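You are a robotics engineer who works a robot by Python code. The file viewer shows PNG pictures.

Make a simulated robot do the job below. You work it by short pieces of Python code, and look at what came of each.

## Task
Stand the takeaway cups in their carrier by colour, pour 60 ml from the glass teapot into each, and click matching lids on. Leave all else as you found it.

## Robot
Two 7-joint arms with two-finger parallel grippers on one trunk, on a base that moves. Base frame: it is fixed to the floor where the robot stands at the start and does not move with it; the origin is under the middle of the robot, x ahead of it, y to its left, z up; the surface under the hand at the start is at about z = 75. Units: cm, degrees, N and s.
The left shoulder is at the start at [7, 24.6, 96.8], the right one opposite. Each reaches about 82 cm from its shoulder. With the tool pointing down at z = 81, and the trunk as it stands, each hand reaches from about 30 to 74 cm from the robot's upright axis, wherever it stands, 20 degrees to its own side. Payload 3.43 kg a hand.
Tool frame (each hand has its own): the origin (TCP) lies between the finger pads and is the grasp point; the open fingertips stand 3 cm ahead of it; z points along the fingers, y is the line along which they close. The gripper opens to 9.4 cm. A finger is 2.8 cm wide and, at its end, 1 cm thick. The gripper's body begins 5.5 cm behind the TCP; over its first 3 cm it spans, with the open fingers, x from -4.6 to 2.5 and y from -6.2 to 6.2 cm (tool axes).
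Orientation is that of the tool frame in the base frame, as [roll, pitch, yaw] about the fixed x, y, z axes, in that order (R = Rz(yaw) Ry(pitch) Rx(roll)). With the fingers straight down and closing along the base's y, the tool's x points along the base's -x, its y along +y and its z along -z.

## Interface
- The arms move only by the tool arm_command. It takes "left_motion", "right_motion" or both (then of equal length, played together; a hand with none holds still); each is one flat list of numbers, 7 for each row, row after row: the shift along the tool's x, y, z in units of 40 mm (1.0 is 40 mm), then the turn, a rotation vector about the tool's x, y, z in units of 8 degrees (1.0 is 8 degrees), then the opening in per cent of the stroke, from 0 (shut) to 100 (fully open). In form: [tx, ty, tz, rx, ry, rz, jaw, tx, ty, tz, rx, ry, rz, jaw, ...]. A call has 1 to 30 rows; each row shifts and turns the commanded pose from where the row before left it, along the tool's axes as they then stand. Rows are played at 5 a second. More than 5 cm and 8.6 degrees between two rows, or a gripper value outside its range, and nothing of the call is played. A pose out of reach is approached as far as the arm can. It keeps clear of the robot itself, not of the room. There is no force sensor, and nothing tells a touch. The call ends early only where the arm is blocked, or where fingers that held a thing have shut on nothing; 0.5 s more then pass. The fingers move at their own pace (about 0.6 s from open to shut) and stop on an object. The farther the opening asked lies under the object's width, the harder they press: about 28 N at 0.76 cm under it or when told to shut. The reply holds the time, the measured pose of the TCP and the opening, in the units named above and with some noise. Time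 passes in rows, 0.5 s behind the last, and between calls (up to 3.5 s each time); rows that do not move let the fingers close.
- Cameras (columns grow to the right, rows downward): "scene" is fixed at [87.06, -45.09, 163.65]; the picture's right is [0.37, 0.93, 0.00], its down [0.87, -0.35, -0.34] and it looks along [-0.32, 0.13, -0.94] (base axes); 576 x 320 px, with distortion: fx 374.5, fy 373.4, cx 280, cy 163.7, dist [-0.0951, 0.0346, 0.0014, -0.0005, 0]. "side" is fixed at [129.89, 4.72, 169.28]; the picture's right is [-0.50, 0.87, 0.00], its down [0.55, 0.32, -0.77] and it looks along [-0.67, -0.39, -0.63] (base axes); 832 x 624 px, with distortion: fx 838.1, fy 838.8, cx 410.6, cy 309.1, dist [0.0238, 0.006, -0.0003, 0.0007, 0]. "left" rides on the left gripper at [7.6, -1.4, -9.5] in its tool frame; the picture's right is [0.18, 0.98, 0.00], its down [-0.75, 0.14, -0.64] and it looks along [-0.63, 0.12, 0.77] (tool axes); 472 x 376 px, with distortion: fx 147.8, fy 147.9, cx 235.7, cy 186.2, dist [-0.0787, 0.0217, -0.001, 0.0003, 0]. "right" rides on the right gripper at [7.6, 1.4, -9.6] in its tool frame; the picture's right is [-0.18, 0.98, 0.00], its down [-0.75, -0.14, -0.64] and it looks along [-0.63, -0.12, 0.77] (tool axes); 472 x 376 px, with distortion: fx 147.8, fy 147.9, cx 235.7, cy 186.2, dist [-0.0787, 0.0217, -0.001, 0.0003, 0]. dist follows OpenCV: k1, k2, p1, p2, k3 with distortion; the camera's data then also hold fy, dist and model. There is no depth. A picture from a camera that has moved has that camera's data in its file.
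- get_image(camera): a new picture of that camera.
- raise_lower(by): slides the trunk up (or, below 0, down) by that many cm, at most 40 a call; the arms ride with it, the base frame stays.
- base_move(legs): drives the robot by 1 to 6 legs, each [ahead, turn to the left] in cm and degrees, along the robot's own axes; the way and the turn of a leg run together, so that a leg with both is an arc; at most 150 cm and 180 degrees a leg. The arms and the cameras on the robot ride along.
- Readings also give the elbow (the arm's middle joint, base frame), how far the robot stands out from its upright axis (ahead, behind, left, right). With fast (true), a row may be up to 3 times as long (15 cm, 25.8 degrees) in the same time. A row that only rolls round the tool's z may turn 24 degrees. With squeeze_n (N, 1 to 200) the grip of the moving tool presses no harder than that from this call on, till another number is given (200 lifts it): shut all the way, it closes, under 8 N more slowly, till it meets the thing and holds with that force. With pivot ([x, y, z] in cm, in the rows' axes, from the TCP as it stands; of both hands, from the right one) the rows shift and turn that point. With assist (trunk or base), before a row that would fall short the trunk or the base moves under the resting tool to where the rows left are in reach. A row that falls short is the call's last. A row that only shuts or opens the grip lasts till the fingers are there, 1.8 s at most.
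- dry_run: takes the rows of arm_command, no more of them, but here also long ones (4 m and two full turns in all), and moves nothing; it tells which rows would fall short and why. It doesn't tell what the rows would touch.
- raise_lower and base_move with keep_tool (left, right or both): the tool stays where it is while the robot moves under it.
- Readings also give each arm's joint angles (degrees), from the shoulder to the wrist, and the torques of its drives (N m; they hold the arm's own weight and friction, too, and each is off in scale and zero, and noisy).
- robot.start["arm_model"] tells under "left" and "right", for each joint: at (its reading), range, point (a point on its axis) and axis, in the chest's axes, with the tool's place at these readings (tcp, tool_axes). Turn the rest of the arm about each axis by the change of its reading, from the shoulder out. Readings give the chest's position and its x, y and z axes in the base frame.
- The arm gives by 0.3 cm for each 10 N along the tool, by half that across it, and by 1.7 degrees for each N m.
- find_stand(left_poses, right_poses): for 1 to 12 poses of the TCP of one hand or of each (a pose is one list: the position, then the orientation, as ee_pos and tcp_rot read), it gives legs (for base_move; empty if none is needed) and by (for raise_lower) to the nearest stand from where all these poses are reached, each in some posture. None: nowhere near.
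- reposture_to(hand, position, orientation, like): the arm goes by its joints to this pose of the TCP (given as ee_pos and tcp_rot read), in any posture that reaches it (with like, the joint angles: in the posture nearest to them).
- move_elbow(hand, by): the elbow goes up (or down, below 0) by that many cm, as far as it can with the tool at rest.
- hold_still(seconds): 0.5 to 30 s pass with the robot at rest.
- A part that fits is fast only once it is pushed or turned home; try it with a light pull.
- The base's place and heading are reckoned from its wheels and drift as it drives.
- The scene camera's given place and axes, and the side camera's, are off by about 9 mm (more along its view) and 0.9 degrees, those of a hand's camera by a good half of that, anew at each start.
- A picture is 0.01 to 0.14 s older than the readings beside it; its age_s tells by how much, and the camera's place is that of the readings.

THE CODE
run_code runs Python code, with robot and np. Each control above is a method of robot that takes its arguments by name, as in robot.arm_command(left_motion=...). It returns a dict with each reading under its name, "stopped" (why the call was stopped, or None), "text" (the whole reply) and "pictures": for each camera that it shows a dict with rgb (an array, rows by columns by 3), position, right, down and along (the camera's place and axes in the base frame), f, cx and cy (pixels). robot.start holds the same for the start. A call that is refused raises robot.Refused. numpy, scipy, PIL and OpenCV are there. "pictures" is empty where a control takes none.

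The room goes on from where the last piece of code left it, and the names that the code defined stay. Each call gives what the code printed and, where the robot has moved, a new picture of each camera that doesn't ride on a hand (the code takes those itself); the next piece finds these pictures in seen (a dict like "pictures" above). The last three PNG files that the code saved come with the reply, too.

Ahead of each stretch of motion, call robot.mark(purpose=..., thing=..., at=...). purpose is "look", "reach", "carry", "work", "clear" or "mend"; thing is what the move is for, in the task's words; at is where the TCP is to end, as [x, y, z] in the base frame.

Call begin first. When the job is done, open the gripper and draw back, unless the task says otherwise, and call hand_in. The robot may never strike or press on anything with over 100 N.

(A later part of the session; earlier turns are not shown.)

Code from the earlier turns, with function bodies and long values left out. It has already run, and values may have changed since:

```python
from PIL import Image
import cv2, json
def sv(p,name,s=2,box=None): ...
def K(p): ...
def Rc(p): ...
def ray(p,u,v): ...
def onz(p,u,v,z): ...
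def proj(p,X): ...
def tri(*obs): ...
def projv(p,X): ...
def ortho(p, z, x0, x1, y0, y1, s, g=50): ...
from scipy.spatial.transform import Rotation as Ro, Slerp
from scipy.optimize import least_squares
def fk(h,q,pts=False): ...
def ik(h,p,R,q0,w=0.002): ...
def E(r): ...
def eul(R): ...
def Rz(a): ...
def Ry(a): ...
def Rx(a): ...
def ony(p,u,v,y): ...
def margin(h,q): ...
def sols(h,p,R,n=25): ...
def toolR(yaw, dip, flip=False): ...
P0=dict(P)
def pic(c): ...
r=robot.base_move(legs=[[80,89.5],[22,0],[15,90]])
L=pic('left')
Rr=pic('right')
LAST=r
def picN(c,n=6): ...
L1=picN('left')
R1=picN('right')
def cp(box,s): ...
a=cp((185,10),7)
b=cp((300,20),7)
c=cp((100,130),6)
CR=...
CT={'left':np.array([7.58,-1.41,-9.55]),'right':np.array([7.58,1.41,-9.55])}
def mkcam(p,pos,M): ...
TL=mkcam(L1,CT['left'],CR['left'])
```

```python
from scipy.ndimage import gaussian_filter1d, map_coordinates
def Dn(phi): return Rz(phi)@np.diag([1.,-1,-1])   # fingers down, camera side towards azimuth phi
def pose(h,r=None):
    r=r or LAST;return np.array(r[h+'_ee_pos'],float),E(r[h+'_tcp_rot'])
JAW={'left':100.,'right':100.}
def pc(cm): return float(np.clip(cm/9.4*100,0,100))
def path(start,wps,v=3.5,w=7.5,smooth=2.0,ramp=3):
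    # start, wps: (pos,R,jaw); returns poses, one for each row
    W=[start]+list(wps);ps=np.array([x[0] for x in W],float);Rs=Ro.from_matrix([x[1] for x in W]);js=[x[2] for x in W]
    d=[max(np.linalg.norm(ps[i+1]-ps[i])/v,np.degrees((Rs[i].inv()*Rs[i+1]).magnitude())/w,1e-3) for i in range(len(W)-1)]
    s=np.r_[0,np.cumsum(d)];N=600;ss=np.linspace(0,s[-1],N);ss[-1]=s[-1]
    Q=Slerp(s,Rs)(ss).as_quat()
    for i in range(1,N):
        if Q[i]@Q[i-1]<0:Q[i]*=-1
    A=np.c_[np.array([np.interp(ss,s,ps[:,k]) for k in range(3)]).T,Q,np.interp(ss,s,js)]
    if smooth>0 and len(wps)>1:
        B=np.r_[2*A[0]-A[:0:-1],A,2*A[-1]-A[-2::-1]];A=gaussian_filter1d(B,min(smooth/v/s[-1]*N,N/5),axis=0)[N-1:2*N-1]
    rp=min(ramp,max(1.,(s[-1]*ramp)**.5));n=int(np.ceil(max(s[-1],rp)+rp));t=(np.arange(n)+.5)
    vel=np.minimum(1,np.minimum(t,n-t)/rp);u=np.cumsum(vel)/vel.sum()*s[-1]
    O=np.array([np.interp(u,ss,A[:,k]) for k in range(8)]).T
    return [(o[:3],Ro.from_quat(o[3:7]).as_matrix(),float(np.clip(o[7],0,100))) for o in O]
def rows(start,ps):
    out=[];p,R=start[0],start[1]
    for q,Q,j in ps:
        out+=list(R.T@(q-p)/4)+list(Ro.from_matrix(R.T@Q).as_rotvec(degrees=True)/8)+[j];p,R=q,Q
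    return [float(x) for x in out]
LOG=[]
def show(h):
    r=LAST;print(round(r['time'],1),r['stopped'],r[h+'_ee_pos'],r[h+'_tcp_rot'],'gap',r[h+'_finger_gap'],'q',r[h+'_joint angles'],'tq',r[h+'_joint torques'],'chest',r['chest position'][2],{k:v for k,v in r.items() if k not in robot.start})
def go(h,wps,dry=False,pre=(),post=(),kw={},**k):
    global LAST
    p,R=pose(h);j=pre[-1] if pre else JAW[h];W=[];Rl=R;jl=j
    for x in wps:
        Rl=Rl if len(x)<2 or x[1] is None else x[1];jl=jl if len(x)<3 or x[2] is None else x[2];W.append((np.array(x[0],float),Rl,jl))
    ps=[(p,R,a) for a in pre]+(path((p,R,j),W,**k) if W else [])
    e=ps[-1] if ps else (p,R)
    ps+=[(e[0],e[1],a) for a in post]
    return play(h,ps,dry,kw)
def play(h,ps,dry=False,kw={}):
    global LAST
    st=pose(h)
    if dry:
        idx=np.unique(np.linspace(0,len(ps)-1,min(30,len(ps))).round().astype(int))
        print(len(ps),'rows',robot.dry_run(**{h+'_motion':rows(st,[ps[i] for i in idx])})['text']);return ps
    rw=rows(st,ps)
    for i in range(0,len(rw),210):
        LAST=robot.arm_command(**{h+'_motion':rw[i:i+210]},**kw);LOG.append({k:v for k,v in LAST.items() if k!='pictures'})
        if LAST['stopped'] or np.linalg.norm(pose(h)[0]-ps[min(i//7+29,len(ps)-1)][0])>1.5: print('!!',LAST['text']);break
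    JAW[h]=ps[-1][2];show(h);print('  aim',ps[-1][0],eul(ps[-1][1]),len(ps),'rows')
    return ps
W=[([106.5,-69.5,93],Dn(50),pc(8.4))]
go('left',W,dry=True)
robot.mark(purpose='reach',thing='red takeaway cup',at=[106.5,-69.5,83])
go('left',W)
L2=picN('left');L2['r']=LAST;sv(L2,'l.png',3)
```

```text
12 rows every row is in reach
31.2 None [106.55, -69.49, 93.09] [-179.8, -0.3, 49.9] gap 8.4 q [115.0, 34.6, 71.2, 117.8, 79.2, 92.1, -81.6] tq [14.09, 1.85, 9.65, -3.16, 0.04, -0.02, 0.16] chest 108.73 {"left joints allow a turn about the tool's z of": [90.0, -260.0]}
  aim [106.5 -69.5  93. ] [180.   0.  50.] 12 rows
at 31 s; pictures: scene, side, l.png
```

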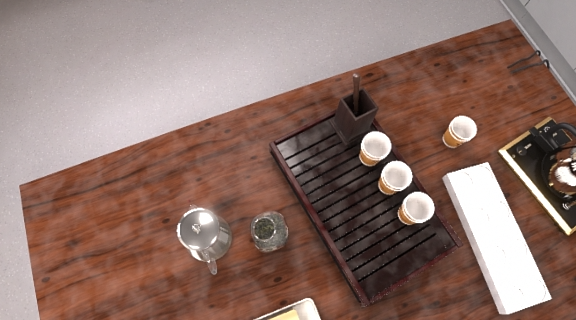

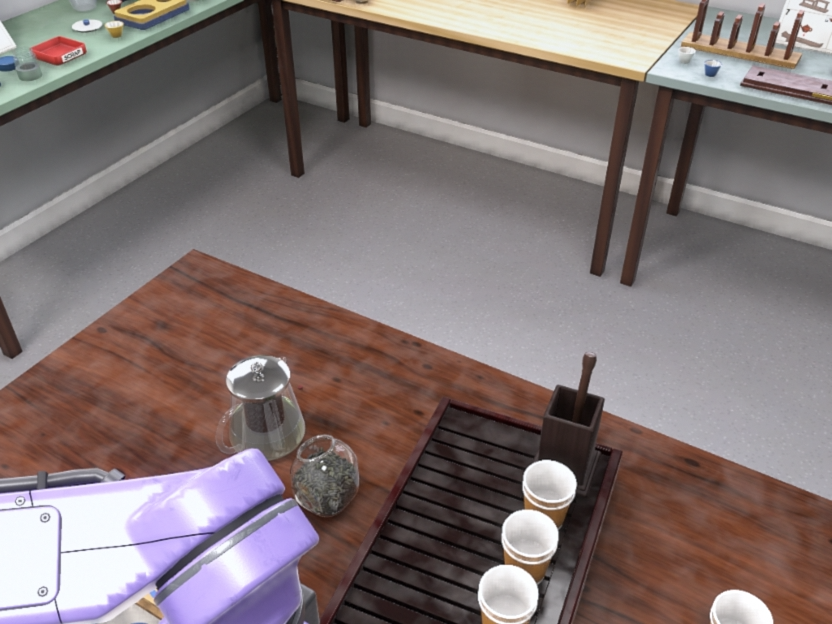

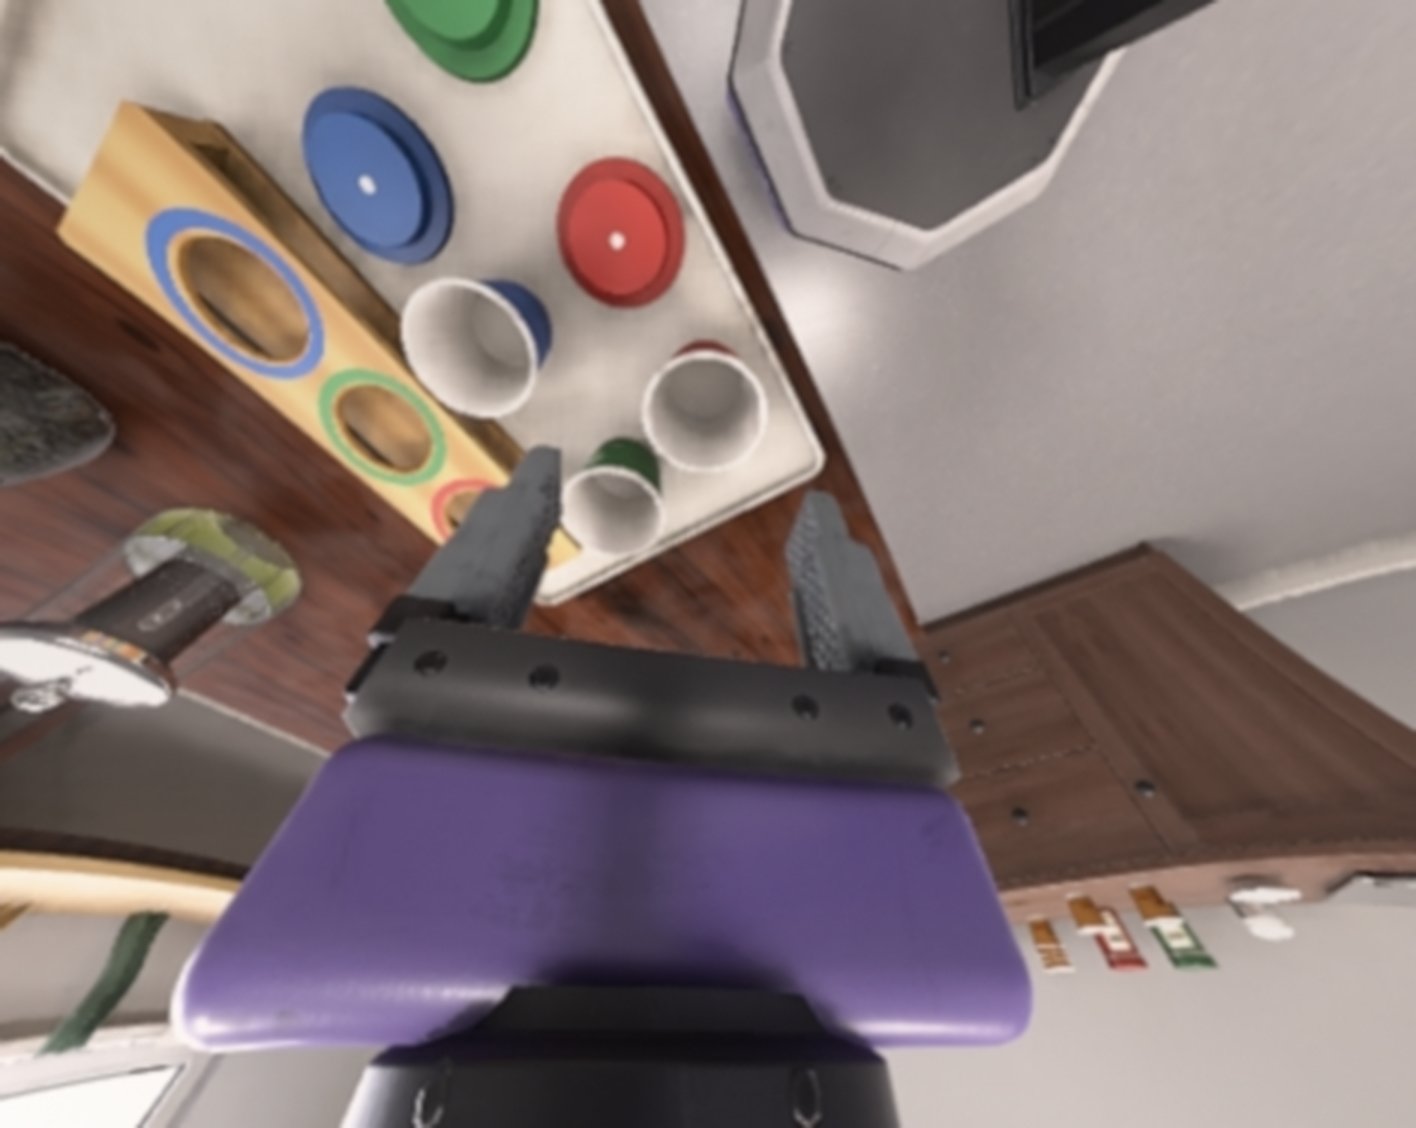

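```python
def circ(c,r,n=60,R=np.eye(3)):
    t=np.arange(n)*2*np.pi/n;return np.array(c)+r*np.c_[np.cos(t),np.sin(t),0*t]@R.T
def img(p): return p['f32'] if 'f32' in p else p['rgb'].astype(np.float32)
def feat(p,k):
    I=img(p);r,g,b=I[...,0],I[...,1],I[...,2]
    return {'r':r-g,'g':g-r,'b':b-r,'w':np.minimum(np.minimum(r,g),b),'l':(r+g+b)/3}[k]
def edges(p,c,r,k,mode,w=3.,thr=4,n=60,R=np.eye(3)):
    F=feat(p,k);A=proj(p,circ(c,r,n,R));T=np.roll(A,-1,0)-np.roll(A,1,0);N=np.c_[T[:,1],-T[:,0]];N/=np.linalg.norm(N,axis=1)[:,None]
    if np.mean(np.sum(N*(A-A.mean(0)),1))<0:N=-N
    s=np.arange(-w-2.5,w+2.51,.1);out=[]
    for a,nn in zip(A,N):
        q=a+s[:,None]*nn
        if q.min()<0 or q[:,0].max()>F.shape[1]-1 or q[:,1].max()>F.shape[0]-1: continue
        f=map_coordinates(F,[q[:,1],q[:,0]],order=1)
        g={'out':-10*gaussian_filter1d(f,6,order=1),'in':10*gaussian_filter1d(f,6,order=1),'ridge':-100*gaussian_filter1d(f,8,order=2,truncate=6)}[mode][25:-25]
        i=g.argmax()
        if 0<i<len(g)-1 and g[i]>thr: out.append(q[25+i])
    return np.array(out).reshape(-1,2)
def nrm(p,uv):
    q=cv2.undistortPointsIter(np.array(uv,float).reshape(-1,1,2),K(p),np.array(p['dist'],float),None,None,(3,100,1e-9))[:,0];return np.c_[q,np.ones(len(q))]
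def bp(p,nn,z):
    d=nn@Rc(p).T;return p['position']+d*((z-p['position'][2])/d[:,2])[:,None]
def fitc(p,c,r,k,mode,ws=(4,2.5,1.5),thr=4,freer=True):
    c=np.array(c,float);r0=r
    for w in ws:
        e=edges(p,c,r,k,mode,w,thr)
        if len(e)<10: return None
        X=bp(p,nrm(p,e),c[2])
        s=least_squares(lambda x:np.r_[np.hypot(X[:,0]-x[0],X[:,1]-x[1])-x[2],(x[2]-r0)*(1 if freer else 100)],[c[0],c[1],r],loss='soft_l1',f_scale=.03)
        c[:2]=s.x[:2];r=s.x[2]
    ok=np.abs(s.fun[:-1])<max(.06,3*np.median(np.abs(s.fun[:-1])))
    return dict(c=c,r=r,e=e[ok],sd=float(np.std(s.fun[:-1][ok])))
PAR={};PRI={};VW={};OBS=[]
def par(n,v,sd=None):
    PAR[n]=np.atleast_1d(np.array(v,float))
    if sd is not None: PRI[n]=(PAR[n].copy(),np.array(sd,float))
par('cam_left',np.zeros(6),[.6]*3+[.7]*3);par('cam_right',np.zeros(6),[.6]*3+[.7]*3);PAR['cam_left'][:3]=[.6,.85,-.5]
par('cam_side',np.zeros(6),[1.]*3+[.9]*3);par('cam_scene',np.zeros(6),[1.]*3+[.9]*3);par('odo',[-4,-4,2],[10,10,5])
def rv(x): return Ro.from_rotvec(x,degrees=True).as_matrix()
def toolof(p,h):
    Rt=Rc(p)@CR[h].T;return p['position']-Rt@CT[h],Rt
def cal(p,h,d=np.zeros(6),X=None):
    X=X or PAR;x=X['cam_'+h]
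    if h in('side','scene'):
        o=X['odo'];M=Rz(o[2]);c0=np.array([93,-57,0.])
        return mkcam(p,M@(p['position']+x[:3]-c0)+c0+[o[0],o[1],0],M@rv(x[3:])@Rc(p))
    t,Rt=toolof(p,h);Rt=rv(d[3:])@Rt;t=t+d[:3]
    return mkcam(p,t+Rt@(CT[h]+x[:3]),Rt@rv(x[3:])@CR[h])
def addview(n,p,h):
    VW[n]=(p,h)
    if h in CT: par('v_'+n,np.zeros(6),[.06]*3+[.12]*3)
def V(n,X=None):
    X=X or PAR;p,h=VW[n];return cal(p,h,X.get('v_'+n,np.zeros(6)),X)
def P3(o,z,X=None): X=X or PAR;return np.r_[X[o],X[z]]
def addc(v,o,z,r,k,mode,**kw):
    f=fitc(V(v),P3(o,z),PAR[r][0],k,mode,**kw)
    OBS[:]=[x for x in OBS if x[:5]!=('c',v,o,z,r)]
    if f is None: print(v,o,r,'none');return
    OBS.append(('c',v,o,z,r,nrm(VW[v][0],f['e']),f['e']));print(v,o,r,f['c'],round(f['r'],2),len(f['e']),round(f['sd'],3))
def dot(p,uv,w=4):
    F=feat(p,'w');u,v=np.round(uv).astype(int);s=F[v-w:v+w+1,u-w:u+w+1];j,i=np.unravel_index(s.argmax(),s.shape);u+=i-w;v+=j-w
    s=F[v-w:v+w+1,u-w:u+w+1];m=np.clip(s-(np.median(s)*.6+s.max()*.4),0,None);yy,xx=np.mgrid[-w:w+1,-w:w+1]
    return np.array([u+(m*xx).sum()/m.sum(),v+(m*yy).sum()/m.sum()])
def addp(v,o,z,uv,sd=.25):
    OBS[:]=[x for x in OBS if x[:4]!=('p',v,o,z)];OBS.append(('p',v,o,z,sd,np.array(uv)))
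EXTRA=[]
def solve(pr=True):
    names=list(PAR);ix=np.r_[0,np.cumsum([len(PAR[n]) for n in names])]
    un=lambda x:{n:x[ix[i]:ix[i+1]] for i,n in enumerate(names)}
    def f(x):
        X=un(x);cams={n:V(n,X) for n in VW};o=[(X[n]-m)/s for n,(m,s) in PRI.items()]
        for ob in OBS:
            p=cams[ob[1]];c=P3(ob[2],ob[3],X)
            if ob[0]=='p': o.append((proj(p,c)[0]-ob[5])/ob[4])
            else:
                Y=bp(p,ob[5],c[2]);o.append((np.hypot(Y[:,0]-c[0],Y[:,1]-c[1])-X[ob[4]][0])*p['f']/np.linalg.norm(c-p['position'])/.7)
        for g in EXTRA: o.append(g(X))
        return np.concatenate(o)
    s=least_squares(f,np.concatenate([PAR[n] for n in names]),loss='soft_l1',f_scale=2.,max_nfev=25)
    PAR.update(un(s.x));sd=un(np.sqrt(np.diag(np.linalg.pinv(s.jac.T@s.jac))))
    print('cost',round(s.cost,1),len(s.fun))
    if pr:
        for n in names: print(n,PAR[n],'+-',sd[n])
for n,v in dict(rring=(90,-69),gring=(89.7,-61.2),bring=(89.4,-53.3),rcup=(106.3,-69.3),gcup=(98.8,-71.5),bcup=(98.5,-61.1),rlid=(106.3,-60.7),glid=(106,-50.3),blid=(97.5,-53.2)).items(): par(n,v,[5,5])
for n,v in dict(zring=80,zcup=82.5,zdot=77.5,zskirt=76.2,ro=3.5,ri=2.9,rrim=2.8,rskirt=3.15).items(): par(n,v,2)
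addview('L1',L1,'left');addview('L2',L2,'left');addview('R1',R1,'right');addview('S0',P0['side'],'side')
d=cp((0,0),3)
for n,u,v,w in [('glid',(288,294),(316,459),None),('rlid',(582,368),(610,398),(617,240)),('blid',(321,581),(329,674),(368,184))]:
    addp('L1',n,'zdot',dot(L1,a(*u)));addp('R1',n,'zdot',dot(R1,b(*v)))
    if w: addp('L2',n,'zdot',dot(L2,d(*w),6))
for n,u,v,w,s in [('bring',(290,807),(316,870),(243,300),(178,576)),('gring',(469,842),(487,842),(386,430),(129.5,547.5)),('rring',(641,877),(663,811),None,(84,520))]:
    addp('L1',n,'zring',a(*u),1);addp('R1',n,'zring',b(*v),1);addp('S0',n,'zring',s,1)
    if w: addp('L2',n,'zring',d(*w),2)
def toolcam(h,X=None):
    X=X or PAR;x=X['cam_'+h];return mkcam(L1,CT[h]+x[:3],rv(x[3:])@CR[h])
FT=np.array([c(*u) for u in [(490,108),(500,250),(1040,207),(995,325)]])
EXTRA.append(lambda X:(proj(toolcam('left',X),[[1.35,-4.7,3],[-1.35,-4.7,3],[1.35,4.7,3],[-1.35,4.7,3]])-FT).ravel()/1.2)
solve(False)
OBS[:]=[o for o in OBS if o[3]!='zring']
for v in VW:
    for k in 'rgb':
        addc(v,k+'ring','zring','ro',k,'out',ws=(2.5,1.5));addc(v,k+'ring','zring','ri',k,'in',ws=(2.5,1.5))
solve(False)
for v in ['L1','L2']:
    for k in 'rgb': addc(v,k+'cup','zcup','rrim','w','ridge',thr=2)
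solve()
def draw(p,name,box,s,curves=(),pts=()):
    im=np.array(Image.fromarray(p['rgb']).crop(box).resize((int((box[2]-box[0])*s),int((box[3]-box[1])*s)),Image.BICUBIC))
    T=lambda uv:np.round((np.clip(np.array(uv).reshape(-1,2),-3000,3000)-box[:2]+.5)*s-.5).astype(np.int32)
    for X in curves: cv2.polylines(im,[T(proj(p,X))],False,(0,255,255),1,cv2.LINE_AA)
    for e in pts:
        for q in T(e): cv2.circle(im,(int(q[0]),int(q[1])),2,(255,0,255),-1)
    if name: Image.fromarray(im).save(name)
    return im
def dv(v,name,box,s): return draw(V(v),name,box,s,[circ(P3(o[2],o[3]),PAR[o[4]][0]) for o in OBS if o[0]=='c' and o[1]==v],[o[-1] for o in OBS if o[1]==v])
dv('L2','a.png',(30,20,290,210),5);dv('L1','b.png',(185,10,345,160),6);
```

```text
cost 3.9 117
L1 rring ro [ 89.59 -70.05  78.88] 3.88 54 0.04
L1 rring ri [ 89.68 -70.04  78.88] 2.72 60 0.026
L1 gring ro [ 89.3  -61.99  78.88] 3.79 54 0.036
L1 gring ri [ 89.36 -61.93  78.88] 2.75 60 0.016
L1 bring ro [ 89.   -53.86  78.88] 3.78 60 0.025
L1 bring ri [ 89.07 -53.85  78.88] 2.75 60 0.024
L2 rring ro [ 89.78 -70.22  78.88] 3.82 21 0.021
L2 rring ri [ 89.83 -70.05  78.88] 2.89 20 0.03
L2 gring ro [ 89.38 -62.02  78.88] 3.69 59 0.031
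L2 gring ri [ 89.43 -62.    78.88] 2.92 60 0.028
L2 bring ro [ 89.11 -53.96  78.88] 3.66 60 0.016
L2 bring ri [ 89.14 -53.95  78.88] 2.95 60 0.027
R1 rring ro [ 89.66 -69.95  78.88] 3.77 59 0.096
R1 rring ri [ 89.73 -69.91  78.88] 2.55 60 0.164
R1 gring ro [ 89.34 -62.08  78.88] 3.95 53 0.125
R1 gring ri [ 89.42 -61.93  78.88] 2.73 57 0.07
R1 bring ro [ 88.97 -53.81  78.88] 3.86 60 0.087
R1 bring ri [ 89.03 -53.82  78.88] 2.72 60 0.074
S0 rring ro [ 89.69 -70.22  78.88] 3.71 60 0.019
S0 rring ri [ 89.69 -70.22  78.88] 3.06 60 0.015
S0 gring ro [ 89.4  -62.08  78.88] 3.7 60 0.018
S0 gring ri [ 89.42 -62.08  78.88] 2.98 60 0.015
S0 bring ro [ 89.13 -53.94  78.88] 3.72 60 0.014
S0 bring ri [ 89.14 -53.93  78.88] 2.99 60 0.009
cost 244.7 1432
L1 rcup rrim [106.95 -69.55  82.5 ] 2.99 57 0.042
L1 gcup rrim [ 99.34 -72.06  82.5 ] 2.97 49 0.028
L1 bcup rrim [ 98.99 -61.3   82.5 ] 2.91 53 0.026
L2 rcup rrim [107.25 -69.54  82.5 ] 2.9 60 0.023
L2 gcup rrim [ 99.24 -71.82  82.5 ] 3.08 21 0.126
L2 bcup rrim [ 98.71 -61.06  82.5 ] 2.83 17 0.094
cost 308.0 1689
cam_left [ 0.72  0.6  -0.77 -0.45  0.72 -0.4 ] +- [0.13 0.1  0.16 0.19 0.21 0.34]
cam_right [-0.22 -0.1   0.12 -0.07  0.37  0.52] +- [0.35 0.27 0.31 0.26 0.34 0.34]
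cam_side [-0.01 -0.01 -0.45  0.01 -0.78  0.04] +- [1.   1.   0.56 0.23 0.29 0.88]
cam_scene [ 0. -0. -0. -0.  0. -0.] +- [1.  1.  1.  0.9 0.9 0.9]
odo [-4.96 -5.02  3.25] +- [1.46 1.18 0.94]
rring [ 89.86 -70.02] +- [0.18 0.19]
gring [ 89.52 -61.95] +- [0.17 0.16]
bring [ 89.21 -53.87] +- [0.18 0.14]
rcup [107.26 -69.55] +- [0.11 0.15]
gcup [ 99.46 -71.92] +- [0.15 0.17]
bcup [ 99.03 -61.28] +- [0.14 0.12]
rlid [106.92 -61.31] +- [0.12 0.12]
glid [106.5 -50.3] +- [0.15 0.12]
blid [ 97.83 -53.38] +- [0.16 0.12]
zring [78.75] +- [0.29]
zcup [82.56] +- [0.28]
zdot [76.61] +- [0.3]
zskirt [76.2] +- [2.]
ro [3.69] +- [0.02]
ri [2.92] +- [0.02]
rrim [2.92] +- [0.02]
rskirt [3.15] +- [2.]
v_L1 [-0.01  0.01 -0.    0.07  0.04  0.15] +- [0.06 0.06 0.06 0.12 0.11 0.12]
v_L2 [ 0.01 -0.01  0.01 -0.01 -0.1  -0.14] +- [0.06 0.06 0.06 0.11 0.13 0.12]
v_R1 [-0.    0.   -0.   -0.   -0.01 -0.01] +- [0.06 0.06 0.06 0.12 0.12 0.12]
at 31 s; pictures: a.png, b.png
```

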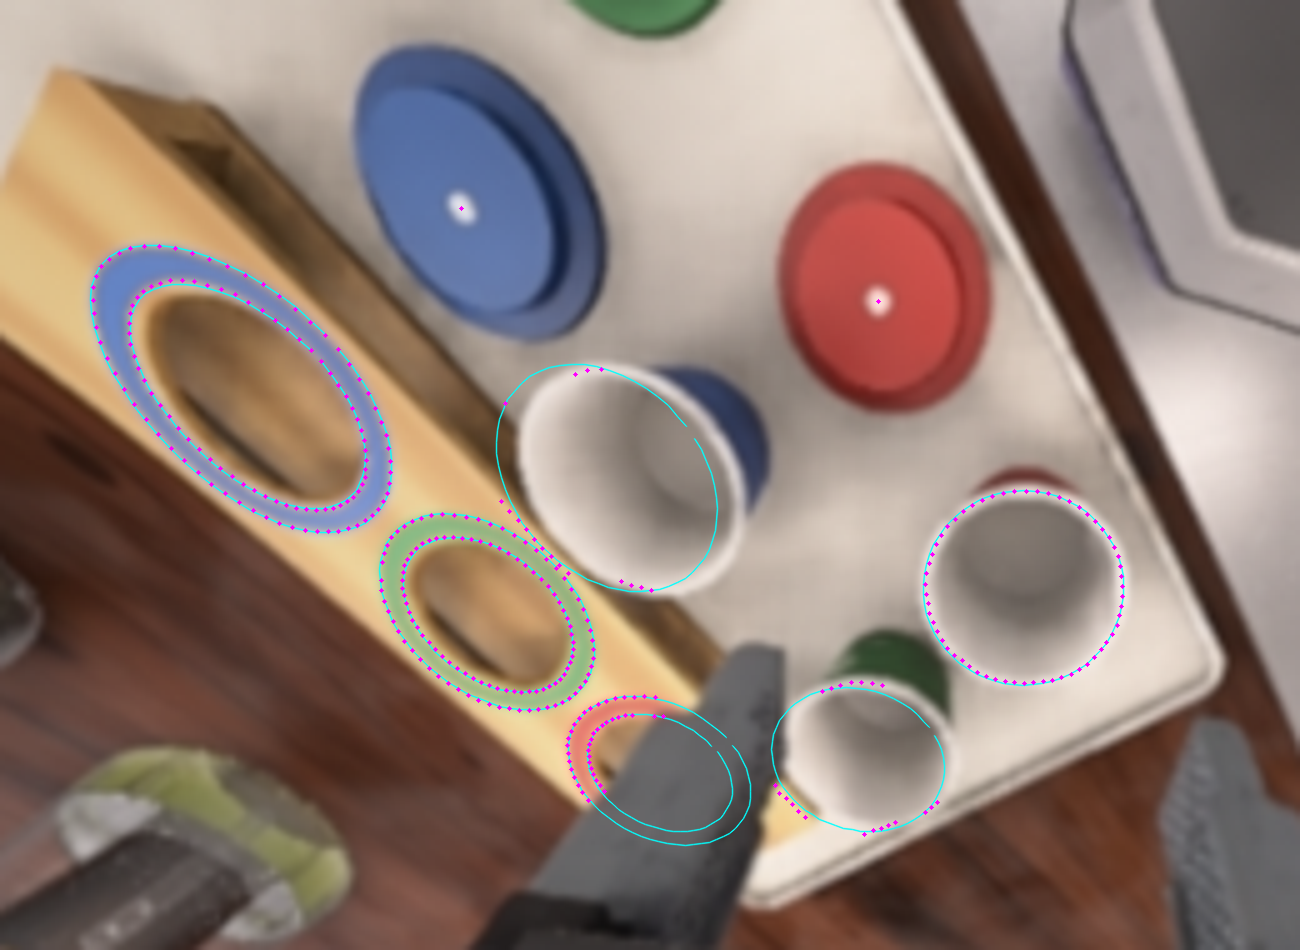

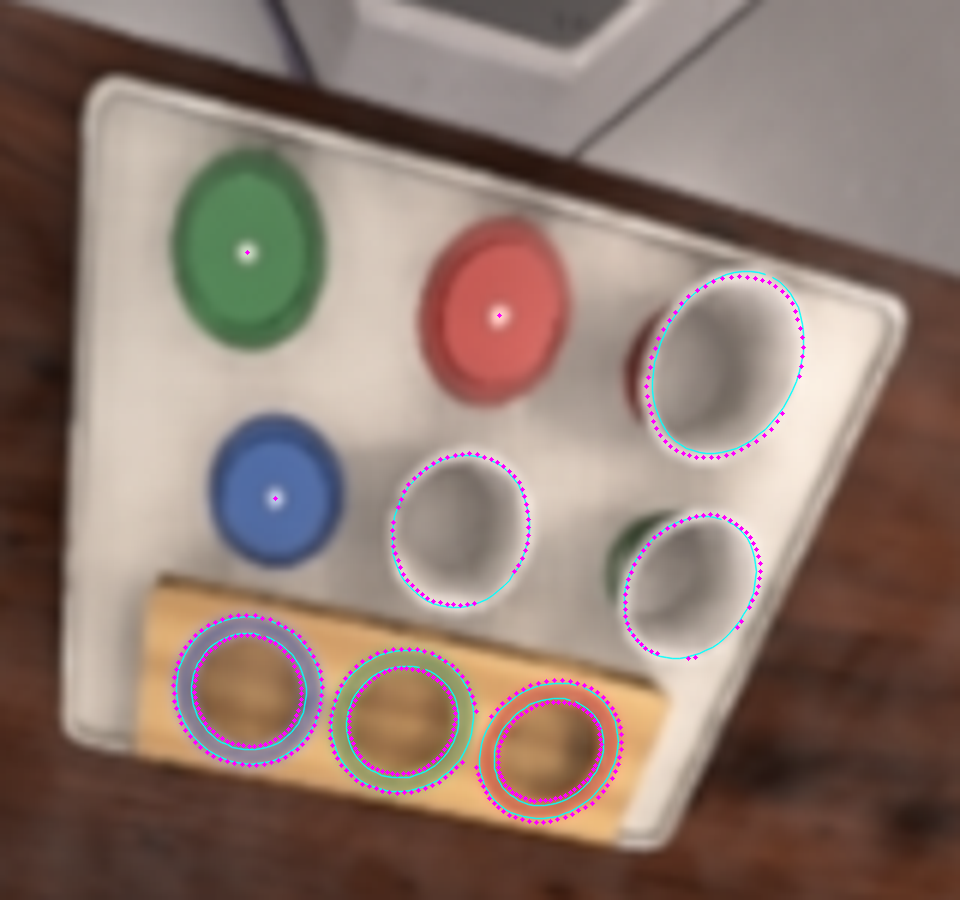

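```python
def addring(v,ks='rgb'):
    par('ro'+v,3.7,.15);par('ri'+v,2.92,.2)
    for k in ks:
        addc(v,k+'ring','zring','ro'+v,k,'out',ws=(2.5,1.5));addc(v,k+'ring','zring','ri'+v,k,'in',ws=(2.5,1.5))
OBS[:]=[o for o in OBS if o[3] not in('zring','zcup')]
import io,contextlib
quiet=lambda:contextlib.redirect_stdout(io.StringIO())
with quiet():
    for v in VW: addring(v)
PAR['zcup'][0]=81.4;PAR['rrim'][0]=3.02;PAR['rcup'][:]=[107,-69.9];PAR['gcup'][:]=[99.3,-72.5];PAR['bcup'][:]=[98.9,-61.5]
for v in ['L1','L2']:
    for k in 'rgb': addc(v,k+'cup','zcup','rrim','w','ridge',thr=2,ws=(2.5,1.5))
solve()
dv('L2','a.png',(30,20,290,210),5)
cv=[circ(P3(k+'cup','zcup'),rr) for k in 'gb' for rr in (3.2,2.85)]+[circ(np.r_[PAR[k+'cup'],75.3],2.25) for k in 'gb']+[circ(P3(k+'ring','zring'),2.7) for k in 'rgb']
draw(V('S0'),'b.png',(0,470,270,624),5,cv);
```

```text
L1 rcup rrim [107.19 -69.95  81.4 ] 3.07 58 0.045
L1 gcup rrim [ 99.39 -72.54  81.4 ] 3.05 48 0.027
L1 bcup rrim [ 98.99 -61.51  81.4 ] 2.98 53 0.027
L2 rcup rrim [107.09 -69.95  81.4 ] 3.04 58 0.022
L2 gcup rrim [ 99.39 -72.46  81.4 ] 2.97 45 0.04
L2 bcup rrim [ 98.98 -61.61  81.4 ] 3.0 59 0.022
cost 78.3 1755
cam_left [ 0.91  0.73 -0.82 -0.09  0.32 -0.17] +- [0.13 0.1  0.16 0.19 0.21 0.33]
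cam_right [-0.1  -0.26  0.11 -0.21  0.2   0.66] +- [0.36 0.26 0.3  0.25 0.34 0.34]
cam_side [-0.   -0.01  0.44  0.3  -0.47  0.03] +- [1.   1.   0.58 0.24 0.3  0.88]
cam_scene [ 0.  0. -0.  0. -0. -0.] +- [1.  1.  1.  0.9 0.9 0.9]
odo [-4.34 -4.92  2.93] +- [1.47 1.18 0.94]
rring [ 89.73 -69.88] +- [0.17 0.18]
gring [ 89.43 -61.8 ] +- [0.17 0.15]
bring [ 89.14 -53.71] +- [0.17 0.14]
rcup [107.02 -69.89] +- [0.11 0.14]
gcup [ 99.22 -72.43] +- [0.14 0.16]
bcup [ 98.85 -61.48] +- [0.13 0.12]
rlid [106.82 -61.23] +- [0.12 0.12]
glid [106.39 -50.24] +- [0.15 0.11]
blid [ 97.75 -53.25] +- [0.15 0.12]
zring [79.] +- [0.28]
zcup [81.41] +- [0.27]
zdot [76.76] +- [0.29]
zskirt [76.2] +- [2.]
ro [3.5] +- [2.]
ri [2.9] +- [2.]
rrim [3.03] +- [0.02]
rskirt [3.15] +- [2.]
v_L1 [ 0.01 -0.03 -0.   -0.03  0.01  0.08] +- [0.06 0.06 0.06 0.11 0.11 0.11]
v_L2 [-0.    0.03  0.    0.03  0.01 -0.09] +- [0.06 0.06 0.06 0.11 0.11 0.11]
v_R1 [-0.    0.   -0.   -0.01 -0.01 -0.02] +- [0.06 0.06 0.06 0.12 0.12 0.12]
roL1 [3.8] +- [0.03]
riL1 [2.74] +- [0.02]
roL2 [3.69] +- [0.02]
riL2 [2.94] +- [0.02]
roR1 [3.86] +- [0.03]
riR1 [2.68] +- [0.03]
roS0 [3.69] +- [0.02]
riS0 [2.99] +- [0.02]
at 31 s; pictures: a.png, b.png
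```

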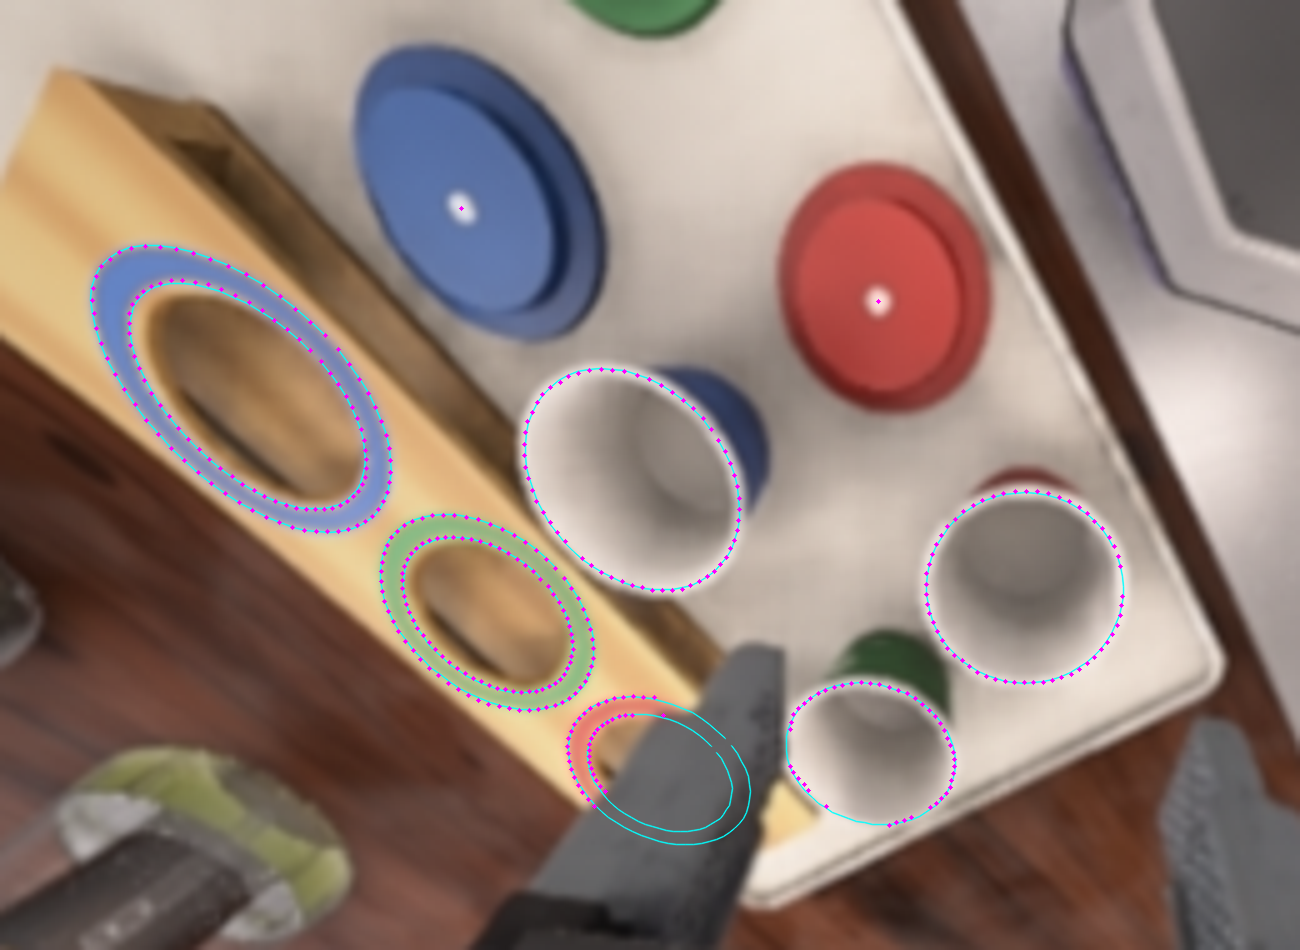

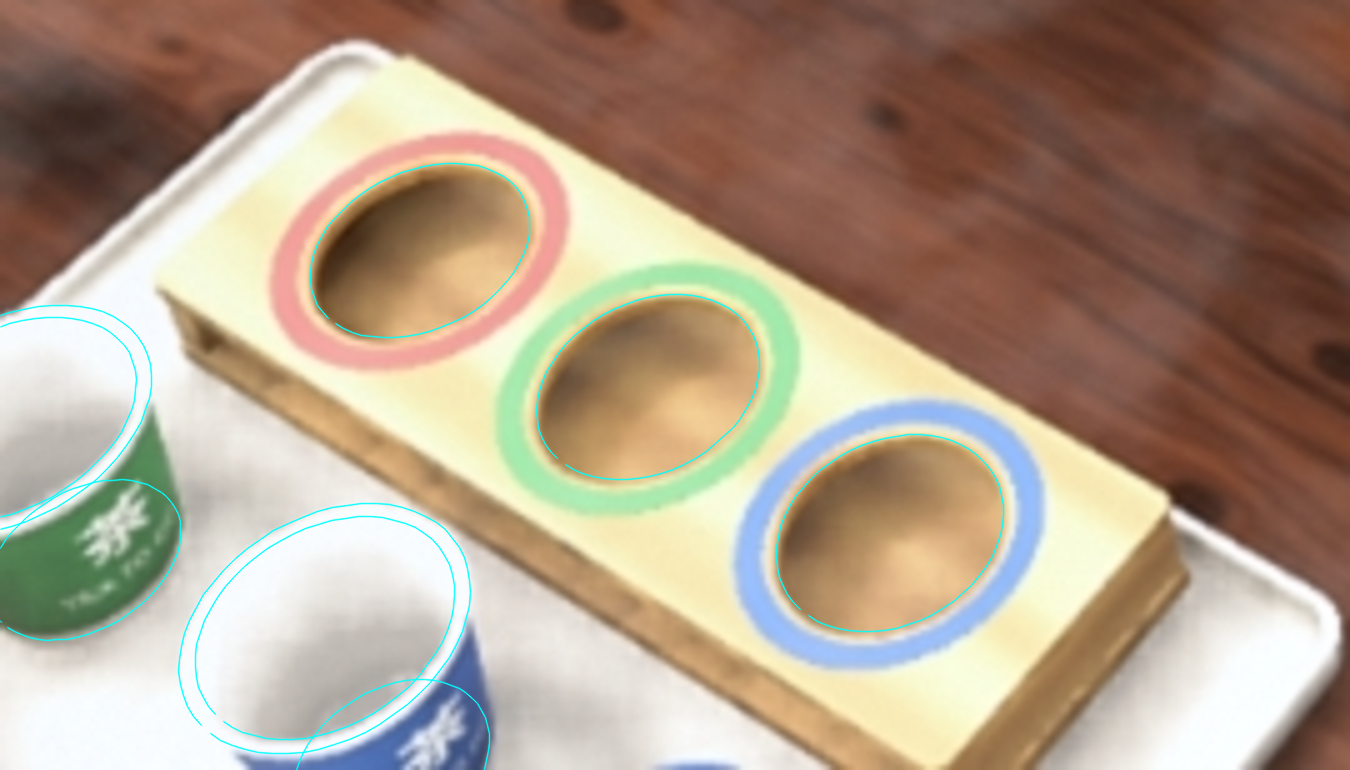

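```python
ZG=82.85
robot.mark(purpose='reach',thing='red takeaway cup',at=[*PAR['rcup'],ZG])
go('left',[([*PAR['rcup'],87.5],Dn(50)),([*PAR['rcup'],ZG],)],v=2.5)
def snap(n,h):
    p=picN(h,5);p['r']=LAST;addview(n,p,h);return p
snap('L3','left')
with quiet(): addring('L3','gb')
for k in 'rb': addc('L3',k+'cup','zcup','rrim','w','ridge',thr=1,ws=(3,2))
addp('L3','rlid','zdot',dot(VW['L3'][0],proj(V('L3'),P3('rlid','zdot'))[0],7))
solve();dv('L3','a.png',(0,0,380,260),3.5);print(toolof(VW['L3'][0],'left')[0],eul(toolof(VW['L3'][0],'left')[1]))
```

```text
33.1 None [107.04, -70.17, 83.06] [179.8, 0.3, 49.9] gap 8.4 q [105.3, 33.3, 63.5, 118.6, 69.7, 81.2, -73.6] tq [14.3, 0.33, 9.62, -1.43, -0.04, -0.07, 0.11] chest 108.73 {"left joints allow a turn about the tool's z of": [100.0, -310.0]}
  aim [107.02 -69.89  82.85] [180.   0.  50.] 8 rows
L3 rcup rrim [106.92 -70.06  81.41] 3.05 56 0.055
L3 bcup rrim [ 98.79 -61.64  81.41] 3.04 60 0.03
cost 107.8 2009
cam_left [ 0.96  0.78 -0.87 -0.02  0.34  0.01] +- [0.12 0.08 0.16 0.13 0.16 0.31]
cam_right [-0.   -0.18  0.07 -0.23  0.23  0.82] +- [0.35 0.24 0.3  0.25 0.34 0.33]
cam_side [-0.   -0.01  0.46  0.3  -0.47  0.03] +- [1.   1.   0.57 0.24 0.3  0.88]
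cam_scene [ 0. -0.  0. -0.  0. -0.] +- [1.  1.  1.  0.9 0.9 0.9]
odo [-4.33 -4.94  2.77] +- [1.47 1.17 0.93]
rring [ 89.74 -69.85] +- [0.13 0.14]
gring [ 89.46 -61.78] +- [0.13 0.13]
bring [ 89.2  -53.69] +- [0.14 0.13]
rcup [107.01 -69.91] +- [0.1  0.11]
gcup [ 99.22 -72.42] +- [0.12 0.12]
bcup [ 98.9  -61.49] +- [0.11 0.1 ]
rlid [106.84 -61.24] +- [0.1 0.1]
glid [106.45 -50.27] +- [0.13 0.1 ]
blid [ 97.81 -53.26] +- [0.13 0.11]
zring [79.07] +- [0.21]
zcup [81.51] +- [0.2]
zdot [76.85] +- [0.22]
zskirt [76.2] +- [2.]
ro [3.5] +- [2.]
ri [2.9] +- [2.]
rrim [3.03] +- [0.01]
rskirt [3.15] +- [2.]
v_L1 [ 0.01 -0.04  0.   -0.06  0.01  0.09] +- [0.06 0.06 0.06 0.11 0.11 0.1 ]
v_L2 [-0.04 -0.03  0.01 -0.04 -0.02 -0.08] +- [0.05 0.05 0.05 0.1  0.1  0.09]
v_R1 [-0.    0.   -0.   -0.01 -0.01 -0.02] +- [0.06 0.06 0.06 0.12 0.12 0.12]
roL1 [3.79] +- [0.02]
riL1 [2.73] +- [0.02]
roL2 [3.69] +- [0.02]
riL2 [2.94] +- [0.02]
roR1 [3.86] +- [0.03]
riR1 [2.67] +- [0.03]
roS0 [3.68] +- [0.02]
riS0 [2.99] +- [0.01]
v_L3 [ 0.03  0.08 -0.01  0.11  0.04 -0.02] +- [0.05 0.05 0.05 0.12 0.1  0.09]
roL3 [3.68] +- [0.02]
riL3 [2.93] +- [0.02]
[107.06 -70.23  83.03] [179.7    0.29  50.01]
at 33 s; pictures: scene, side, a.png
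```

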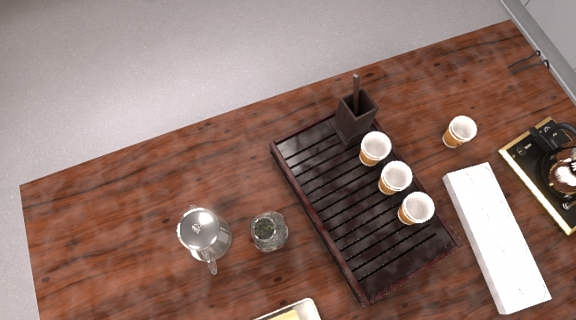

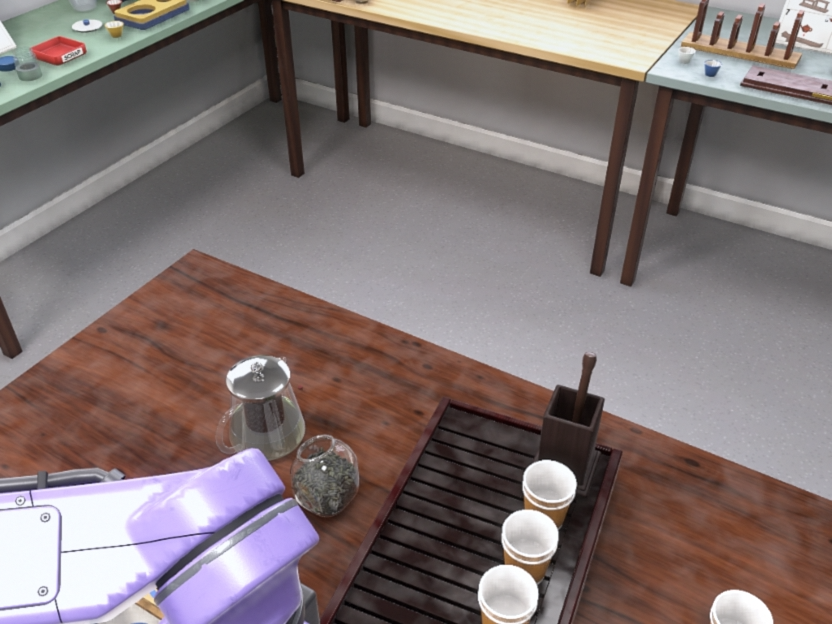

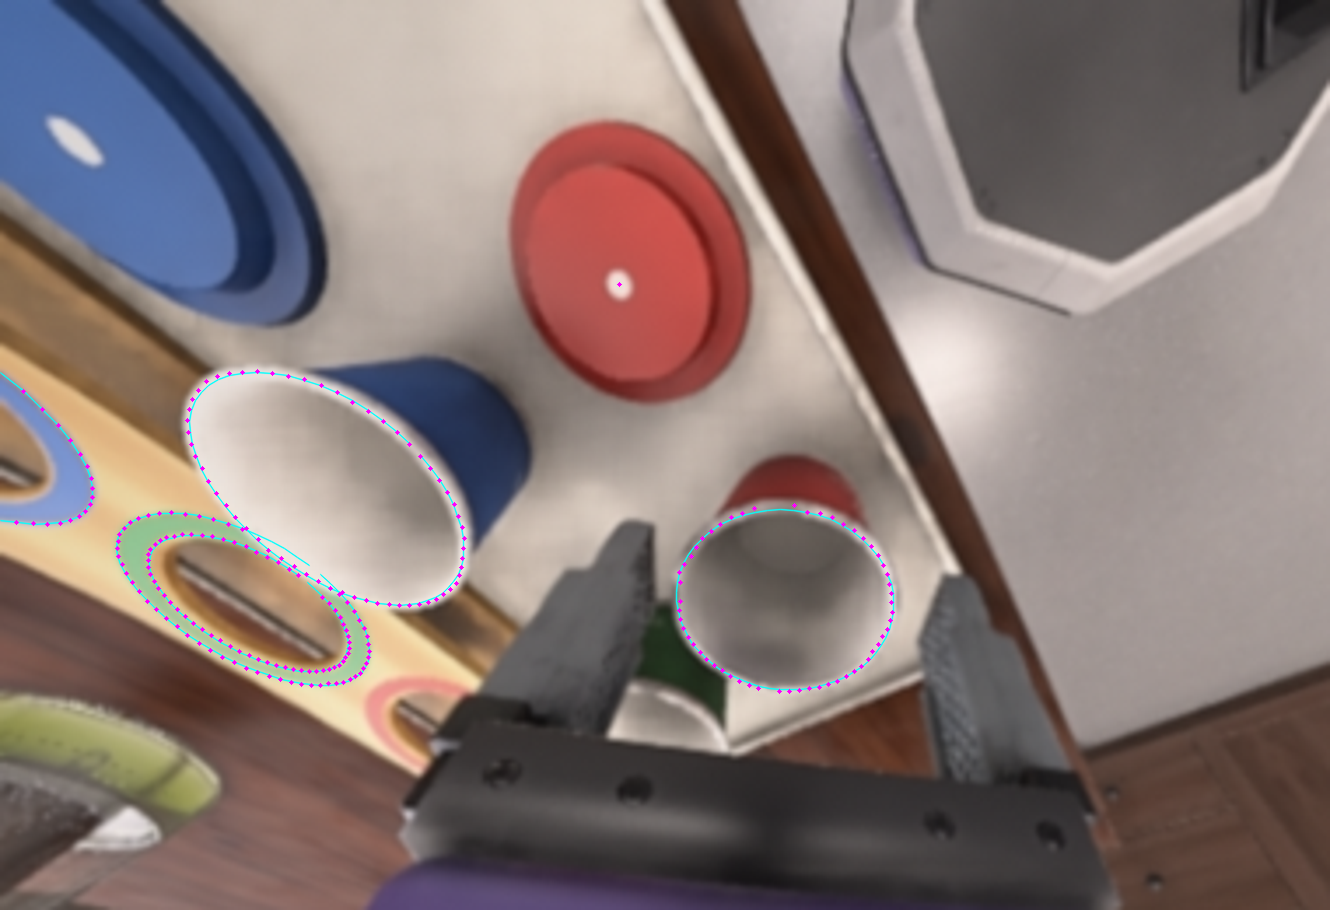

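```python
go('left',[],post=[0],kw=dict(squeeze_n=6))
def inhand(h,p,c0=(0,0,1.5),r=3.03,k='w',mode='ridge',thr=1,ws=(4,2.5,1.5)):
    q=dict(toolcam(h));q['rgb']=p['rgb'];q['f32']=p['f32'];x=np.r_[c0,0,0.]
    for w in ws:
        e=edges(q,x[:3],r,k,mode,w,thr,R=rv([x[3],x[4],0]));D=nrm(q,e)@Rc(q).T
        def f(x):
            n=rv([x[3],x[4],0])[:,2];Y=q['position']+D*(((x[:3]-q['position'])@n)/(D@n))[:,None]
            return np.r_[np.linalg.norm(Y-x[:3],axis=1)-r,x[3:]*.02]
        s=least_squares(f,x,loss='soft_l1',f_scale=.03);x=s.x
    print('in hand',x,len(e),np.median(np.abs(s.fun)).round(3));return x,q,e
p=picN('left',4);x,q,e=inhand('left',p);draw(q,'a.png',(130,100,330,250),5,[circ(x[:3],3.03),circ(x[:3]+[0,0,6.1],2.25)],[e]);
```

```text
34.9 None [107.01, -70.16, 83.01] [179.8, 0.3, 49.9] gap 6.12 q [105.2, 33.3, 63.5, 118.5, 69.7, 81.2, -73.6] tq [14.77, 0.39, 9.79, -2.06, 0.09, 0.05, 0.03] chest 108.73 {"left joints allow a turn about the tool's z of": [100.0, -310.0]}
  aim [107.04 -70.17  83.06] [179.8   0.3  49.9] 1 rows
in hand [-0.13  0.07  2.03  1.23 -7.95] 60 0.027
at 35 s; pictures: scene, side, a.png
```

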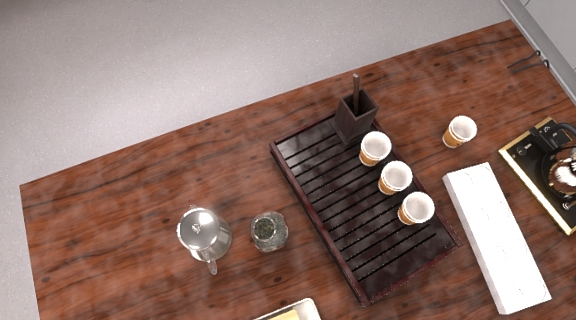

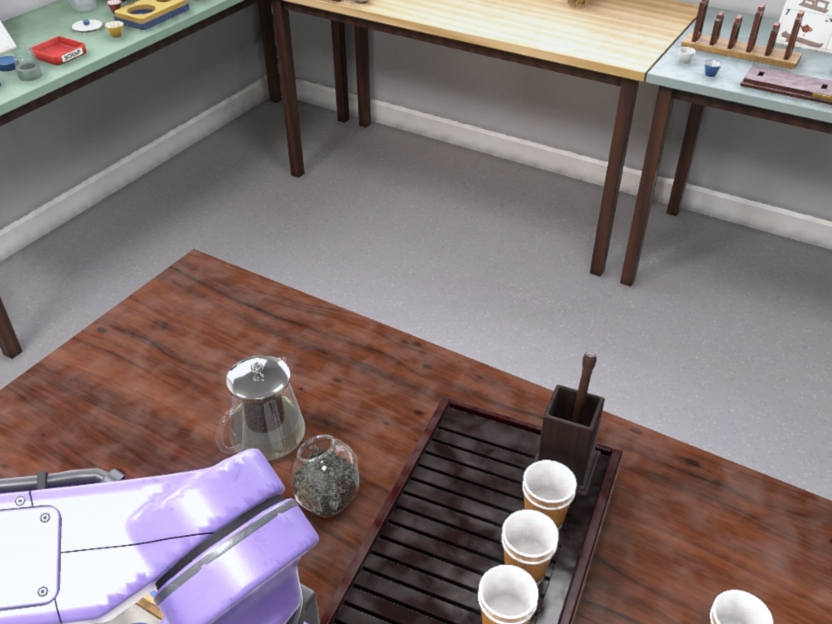

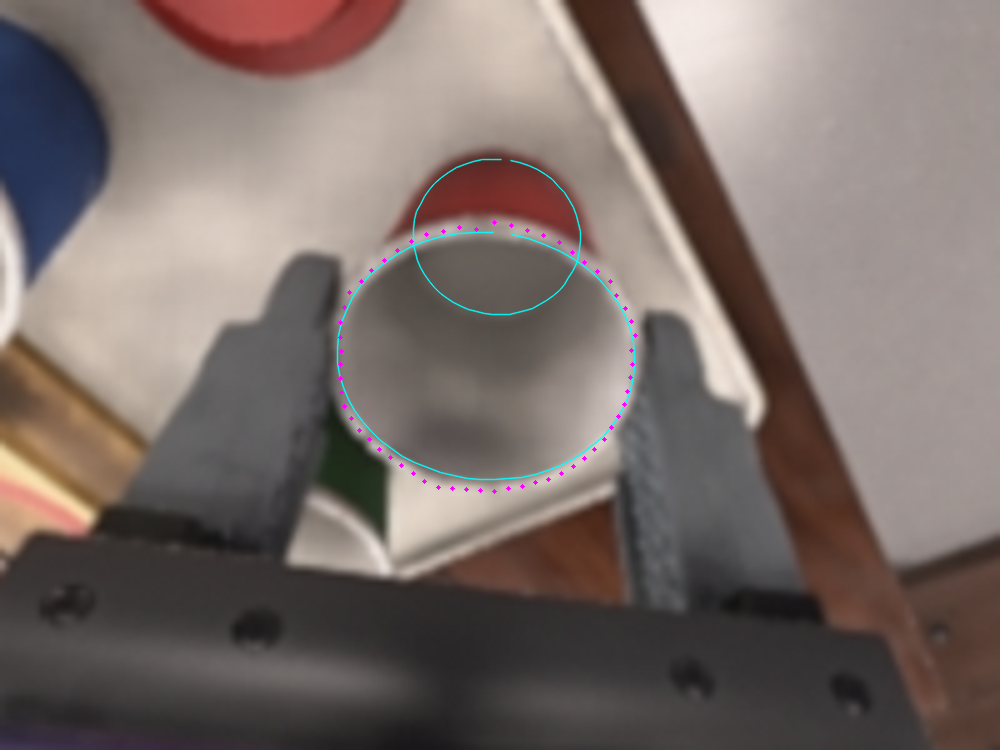

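```python
t=PAR['rring']-0.17*Dn(50)[:2,0]
robot.mark(purpose='carry',thing='red takeaway cup',at=[*t,83.6])
p0=pose('left')[0]
go('left',[([p0[0],p0[1],91.8],Dn(50)),([*t,91.8],),([*t,87.7],)],smooth=1.5)
p=snap('L4','left')
def inhand(h,p,c0=(0,0,1.5),r=3.03,k='w',mode='ridge',thr=1,ws=(4,2.5,1.5)):
    q=dict(toolcam(h));q['rgb']=p['rgb'];q['f32']=p['f32'];f=fitc(q,c0,r,k,mode,ws,thr)
    print('in hand',f['c'],f['r'],f['sd']);return f['c'],q,f['e']
x,q,e=inhand('left',p)
addring('L4','gb');solve()
tp,tR=pose('left')
draw(V('L4'),'a.png',(0,0,472,300),3,[circ(tp+tR@x,3.03),circ(tp+tR@(x+[0,0,6.1]),2.25)]+[circ(P3(k+'ring','zring'),3.69) for k in 'rgb']);
print('cup',tp+tR@x,tp+tR@(x+[0,0,6.1]))
```

```text
37.8 None [89.64, -69.95, 87.62] [-179.9, -0.2, 50.5] gap 5.8 q [104.1, 18.4, 65.9, 76.2, 82.1, 89.0, -105.3] tq [19.08, 1.44, 9.6, -3.94, -0.05, -0.05, 0.1] chest 108.73 {"left joints allow a turn about the tool's z of": [60.0, -280.0]}
  aim [ 89.63 -69.98  87.7 ] [180.   0.  50.] 12 rows
in hand [ 0.22 -0.08  1.5 ] 2.998211649543508 0.07242737023169361
L4 gring roL4 [ 89.39 -61.87  79.07] 3.66 60 0.007
L4 gring riL4 [ 89.39 -61.88  79.07] 3.0 60 0.008
L4 bring roL4 [ 89.14 -53.79  79.07] 3.69 26 0.005
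L4 bring riL4 [ 89.13 -53.82  79.07] 2.98 26 0.006
cost 109.6 2189
cam_left [ 0.96  0.76 -0.86 -0.07  0.29 -0.15] +- [0.11 0.08 0.15 0.12 0.15 0.22]
cam_right [-0.07 -0.21  0.08 -0.22  0.18  0.7 ] +- [0.34 0.24 0.3  0.25 0.33 0.28]
cam_side [-0.   -0.01  0.51  0.28 -0.46  0.03] +- [1.   1.   0.57 0.24 0.3  0.88]
cam_scene [ 0. -0. -0.  0.  0.  0.] +- [1.  1.  1.  0.9 0.9 0.9]
odo [-4.35 -4.92  2.89] +- [1.47 1.16 0.91]
rring [ 89.69 -69.95] +- [0.11 0.11]
gring [ 89.39 -61.87] +- [0.11 0.1 ]
bring [ 89.11 -53.77] +- [0.12 0.1 ]
rcup [107.   -69.95] +- [0.09 0.1 ]
gcup [ 99.2  -72.49] +- [0.1  0.11]
bcup [ 98.85 -61.55] +- [0.1  0.09]
rlid [106.8  -61.27] +- [0.09 0.09]
glid [106.38 -50.3 ] +- [0.11 0.1 ]
blid [ 97.73 -53.31] +- [0.11 0.09]
zring [79.01] +- [0.19]
zcup [81.46] +- [0.18]
zdot [76.78] +- [0.2]
zskirt [76.2] +- [2.]
ro [3.5] +- [2.]
ri [2.9] +- [2.]
rrim [3.04] +- [0.01]
rskirt [3.15] +- [2.]
v_L1 [-0.01 -0.05  0.01 -0.08  0.04  0.08] +- [0.06 0.06 0.06 0.11 0.11 0.09]
v_L2 [-0.05 -0.04  0.01 -0.04 -0.01 -0.07] +- [0.04 0.05 0.04 0.1  0.1  0.08]
v_R1 [-0.    0.   -0.   -0.01 -0.01 -0.02] +- [0.06 0.06 0.06 0.12 0.12 0.12]
roL1 [3.8] +- [0.02]
riL1 [2.74] +- [0.02]
roL2 [3.7] +- [0.02]
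riL2 [2.94] +- [0.02]
roR1 [3.87] +- [0.03]
riR1 [2.68] +- [0.03]
roS0 [3.69] +- [0.02]
riS0 [2.99] +- [0.01]
v_L3 [ 0.03  0.06 -0.03  0.12  0.04 -0.01] +- [0.04 0.05 0.05 0.12 0.1  0.09]
roL3 [3.68] +- [0.02]
riL3 [2.94] +- [0.02]
v_L4 [ 0.03  0.03  0.01  0.02 -0.02 -0.01] +- [0.05 0.05 0.05 0.11 0.12 0.11]
roL4 [3.68] +- [0.02]
riL4 [3.01] +- [0.02]
cup [ 89.72 -69.73  86.12] [ 89.72 -69.71  80.02]
at 38 s; pictures: scene, side, a.png
```

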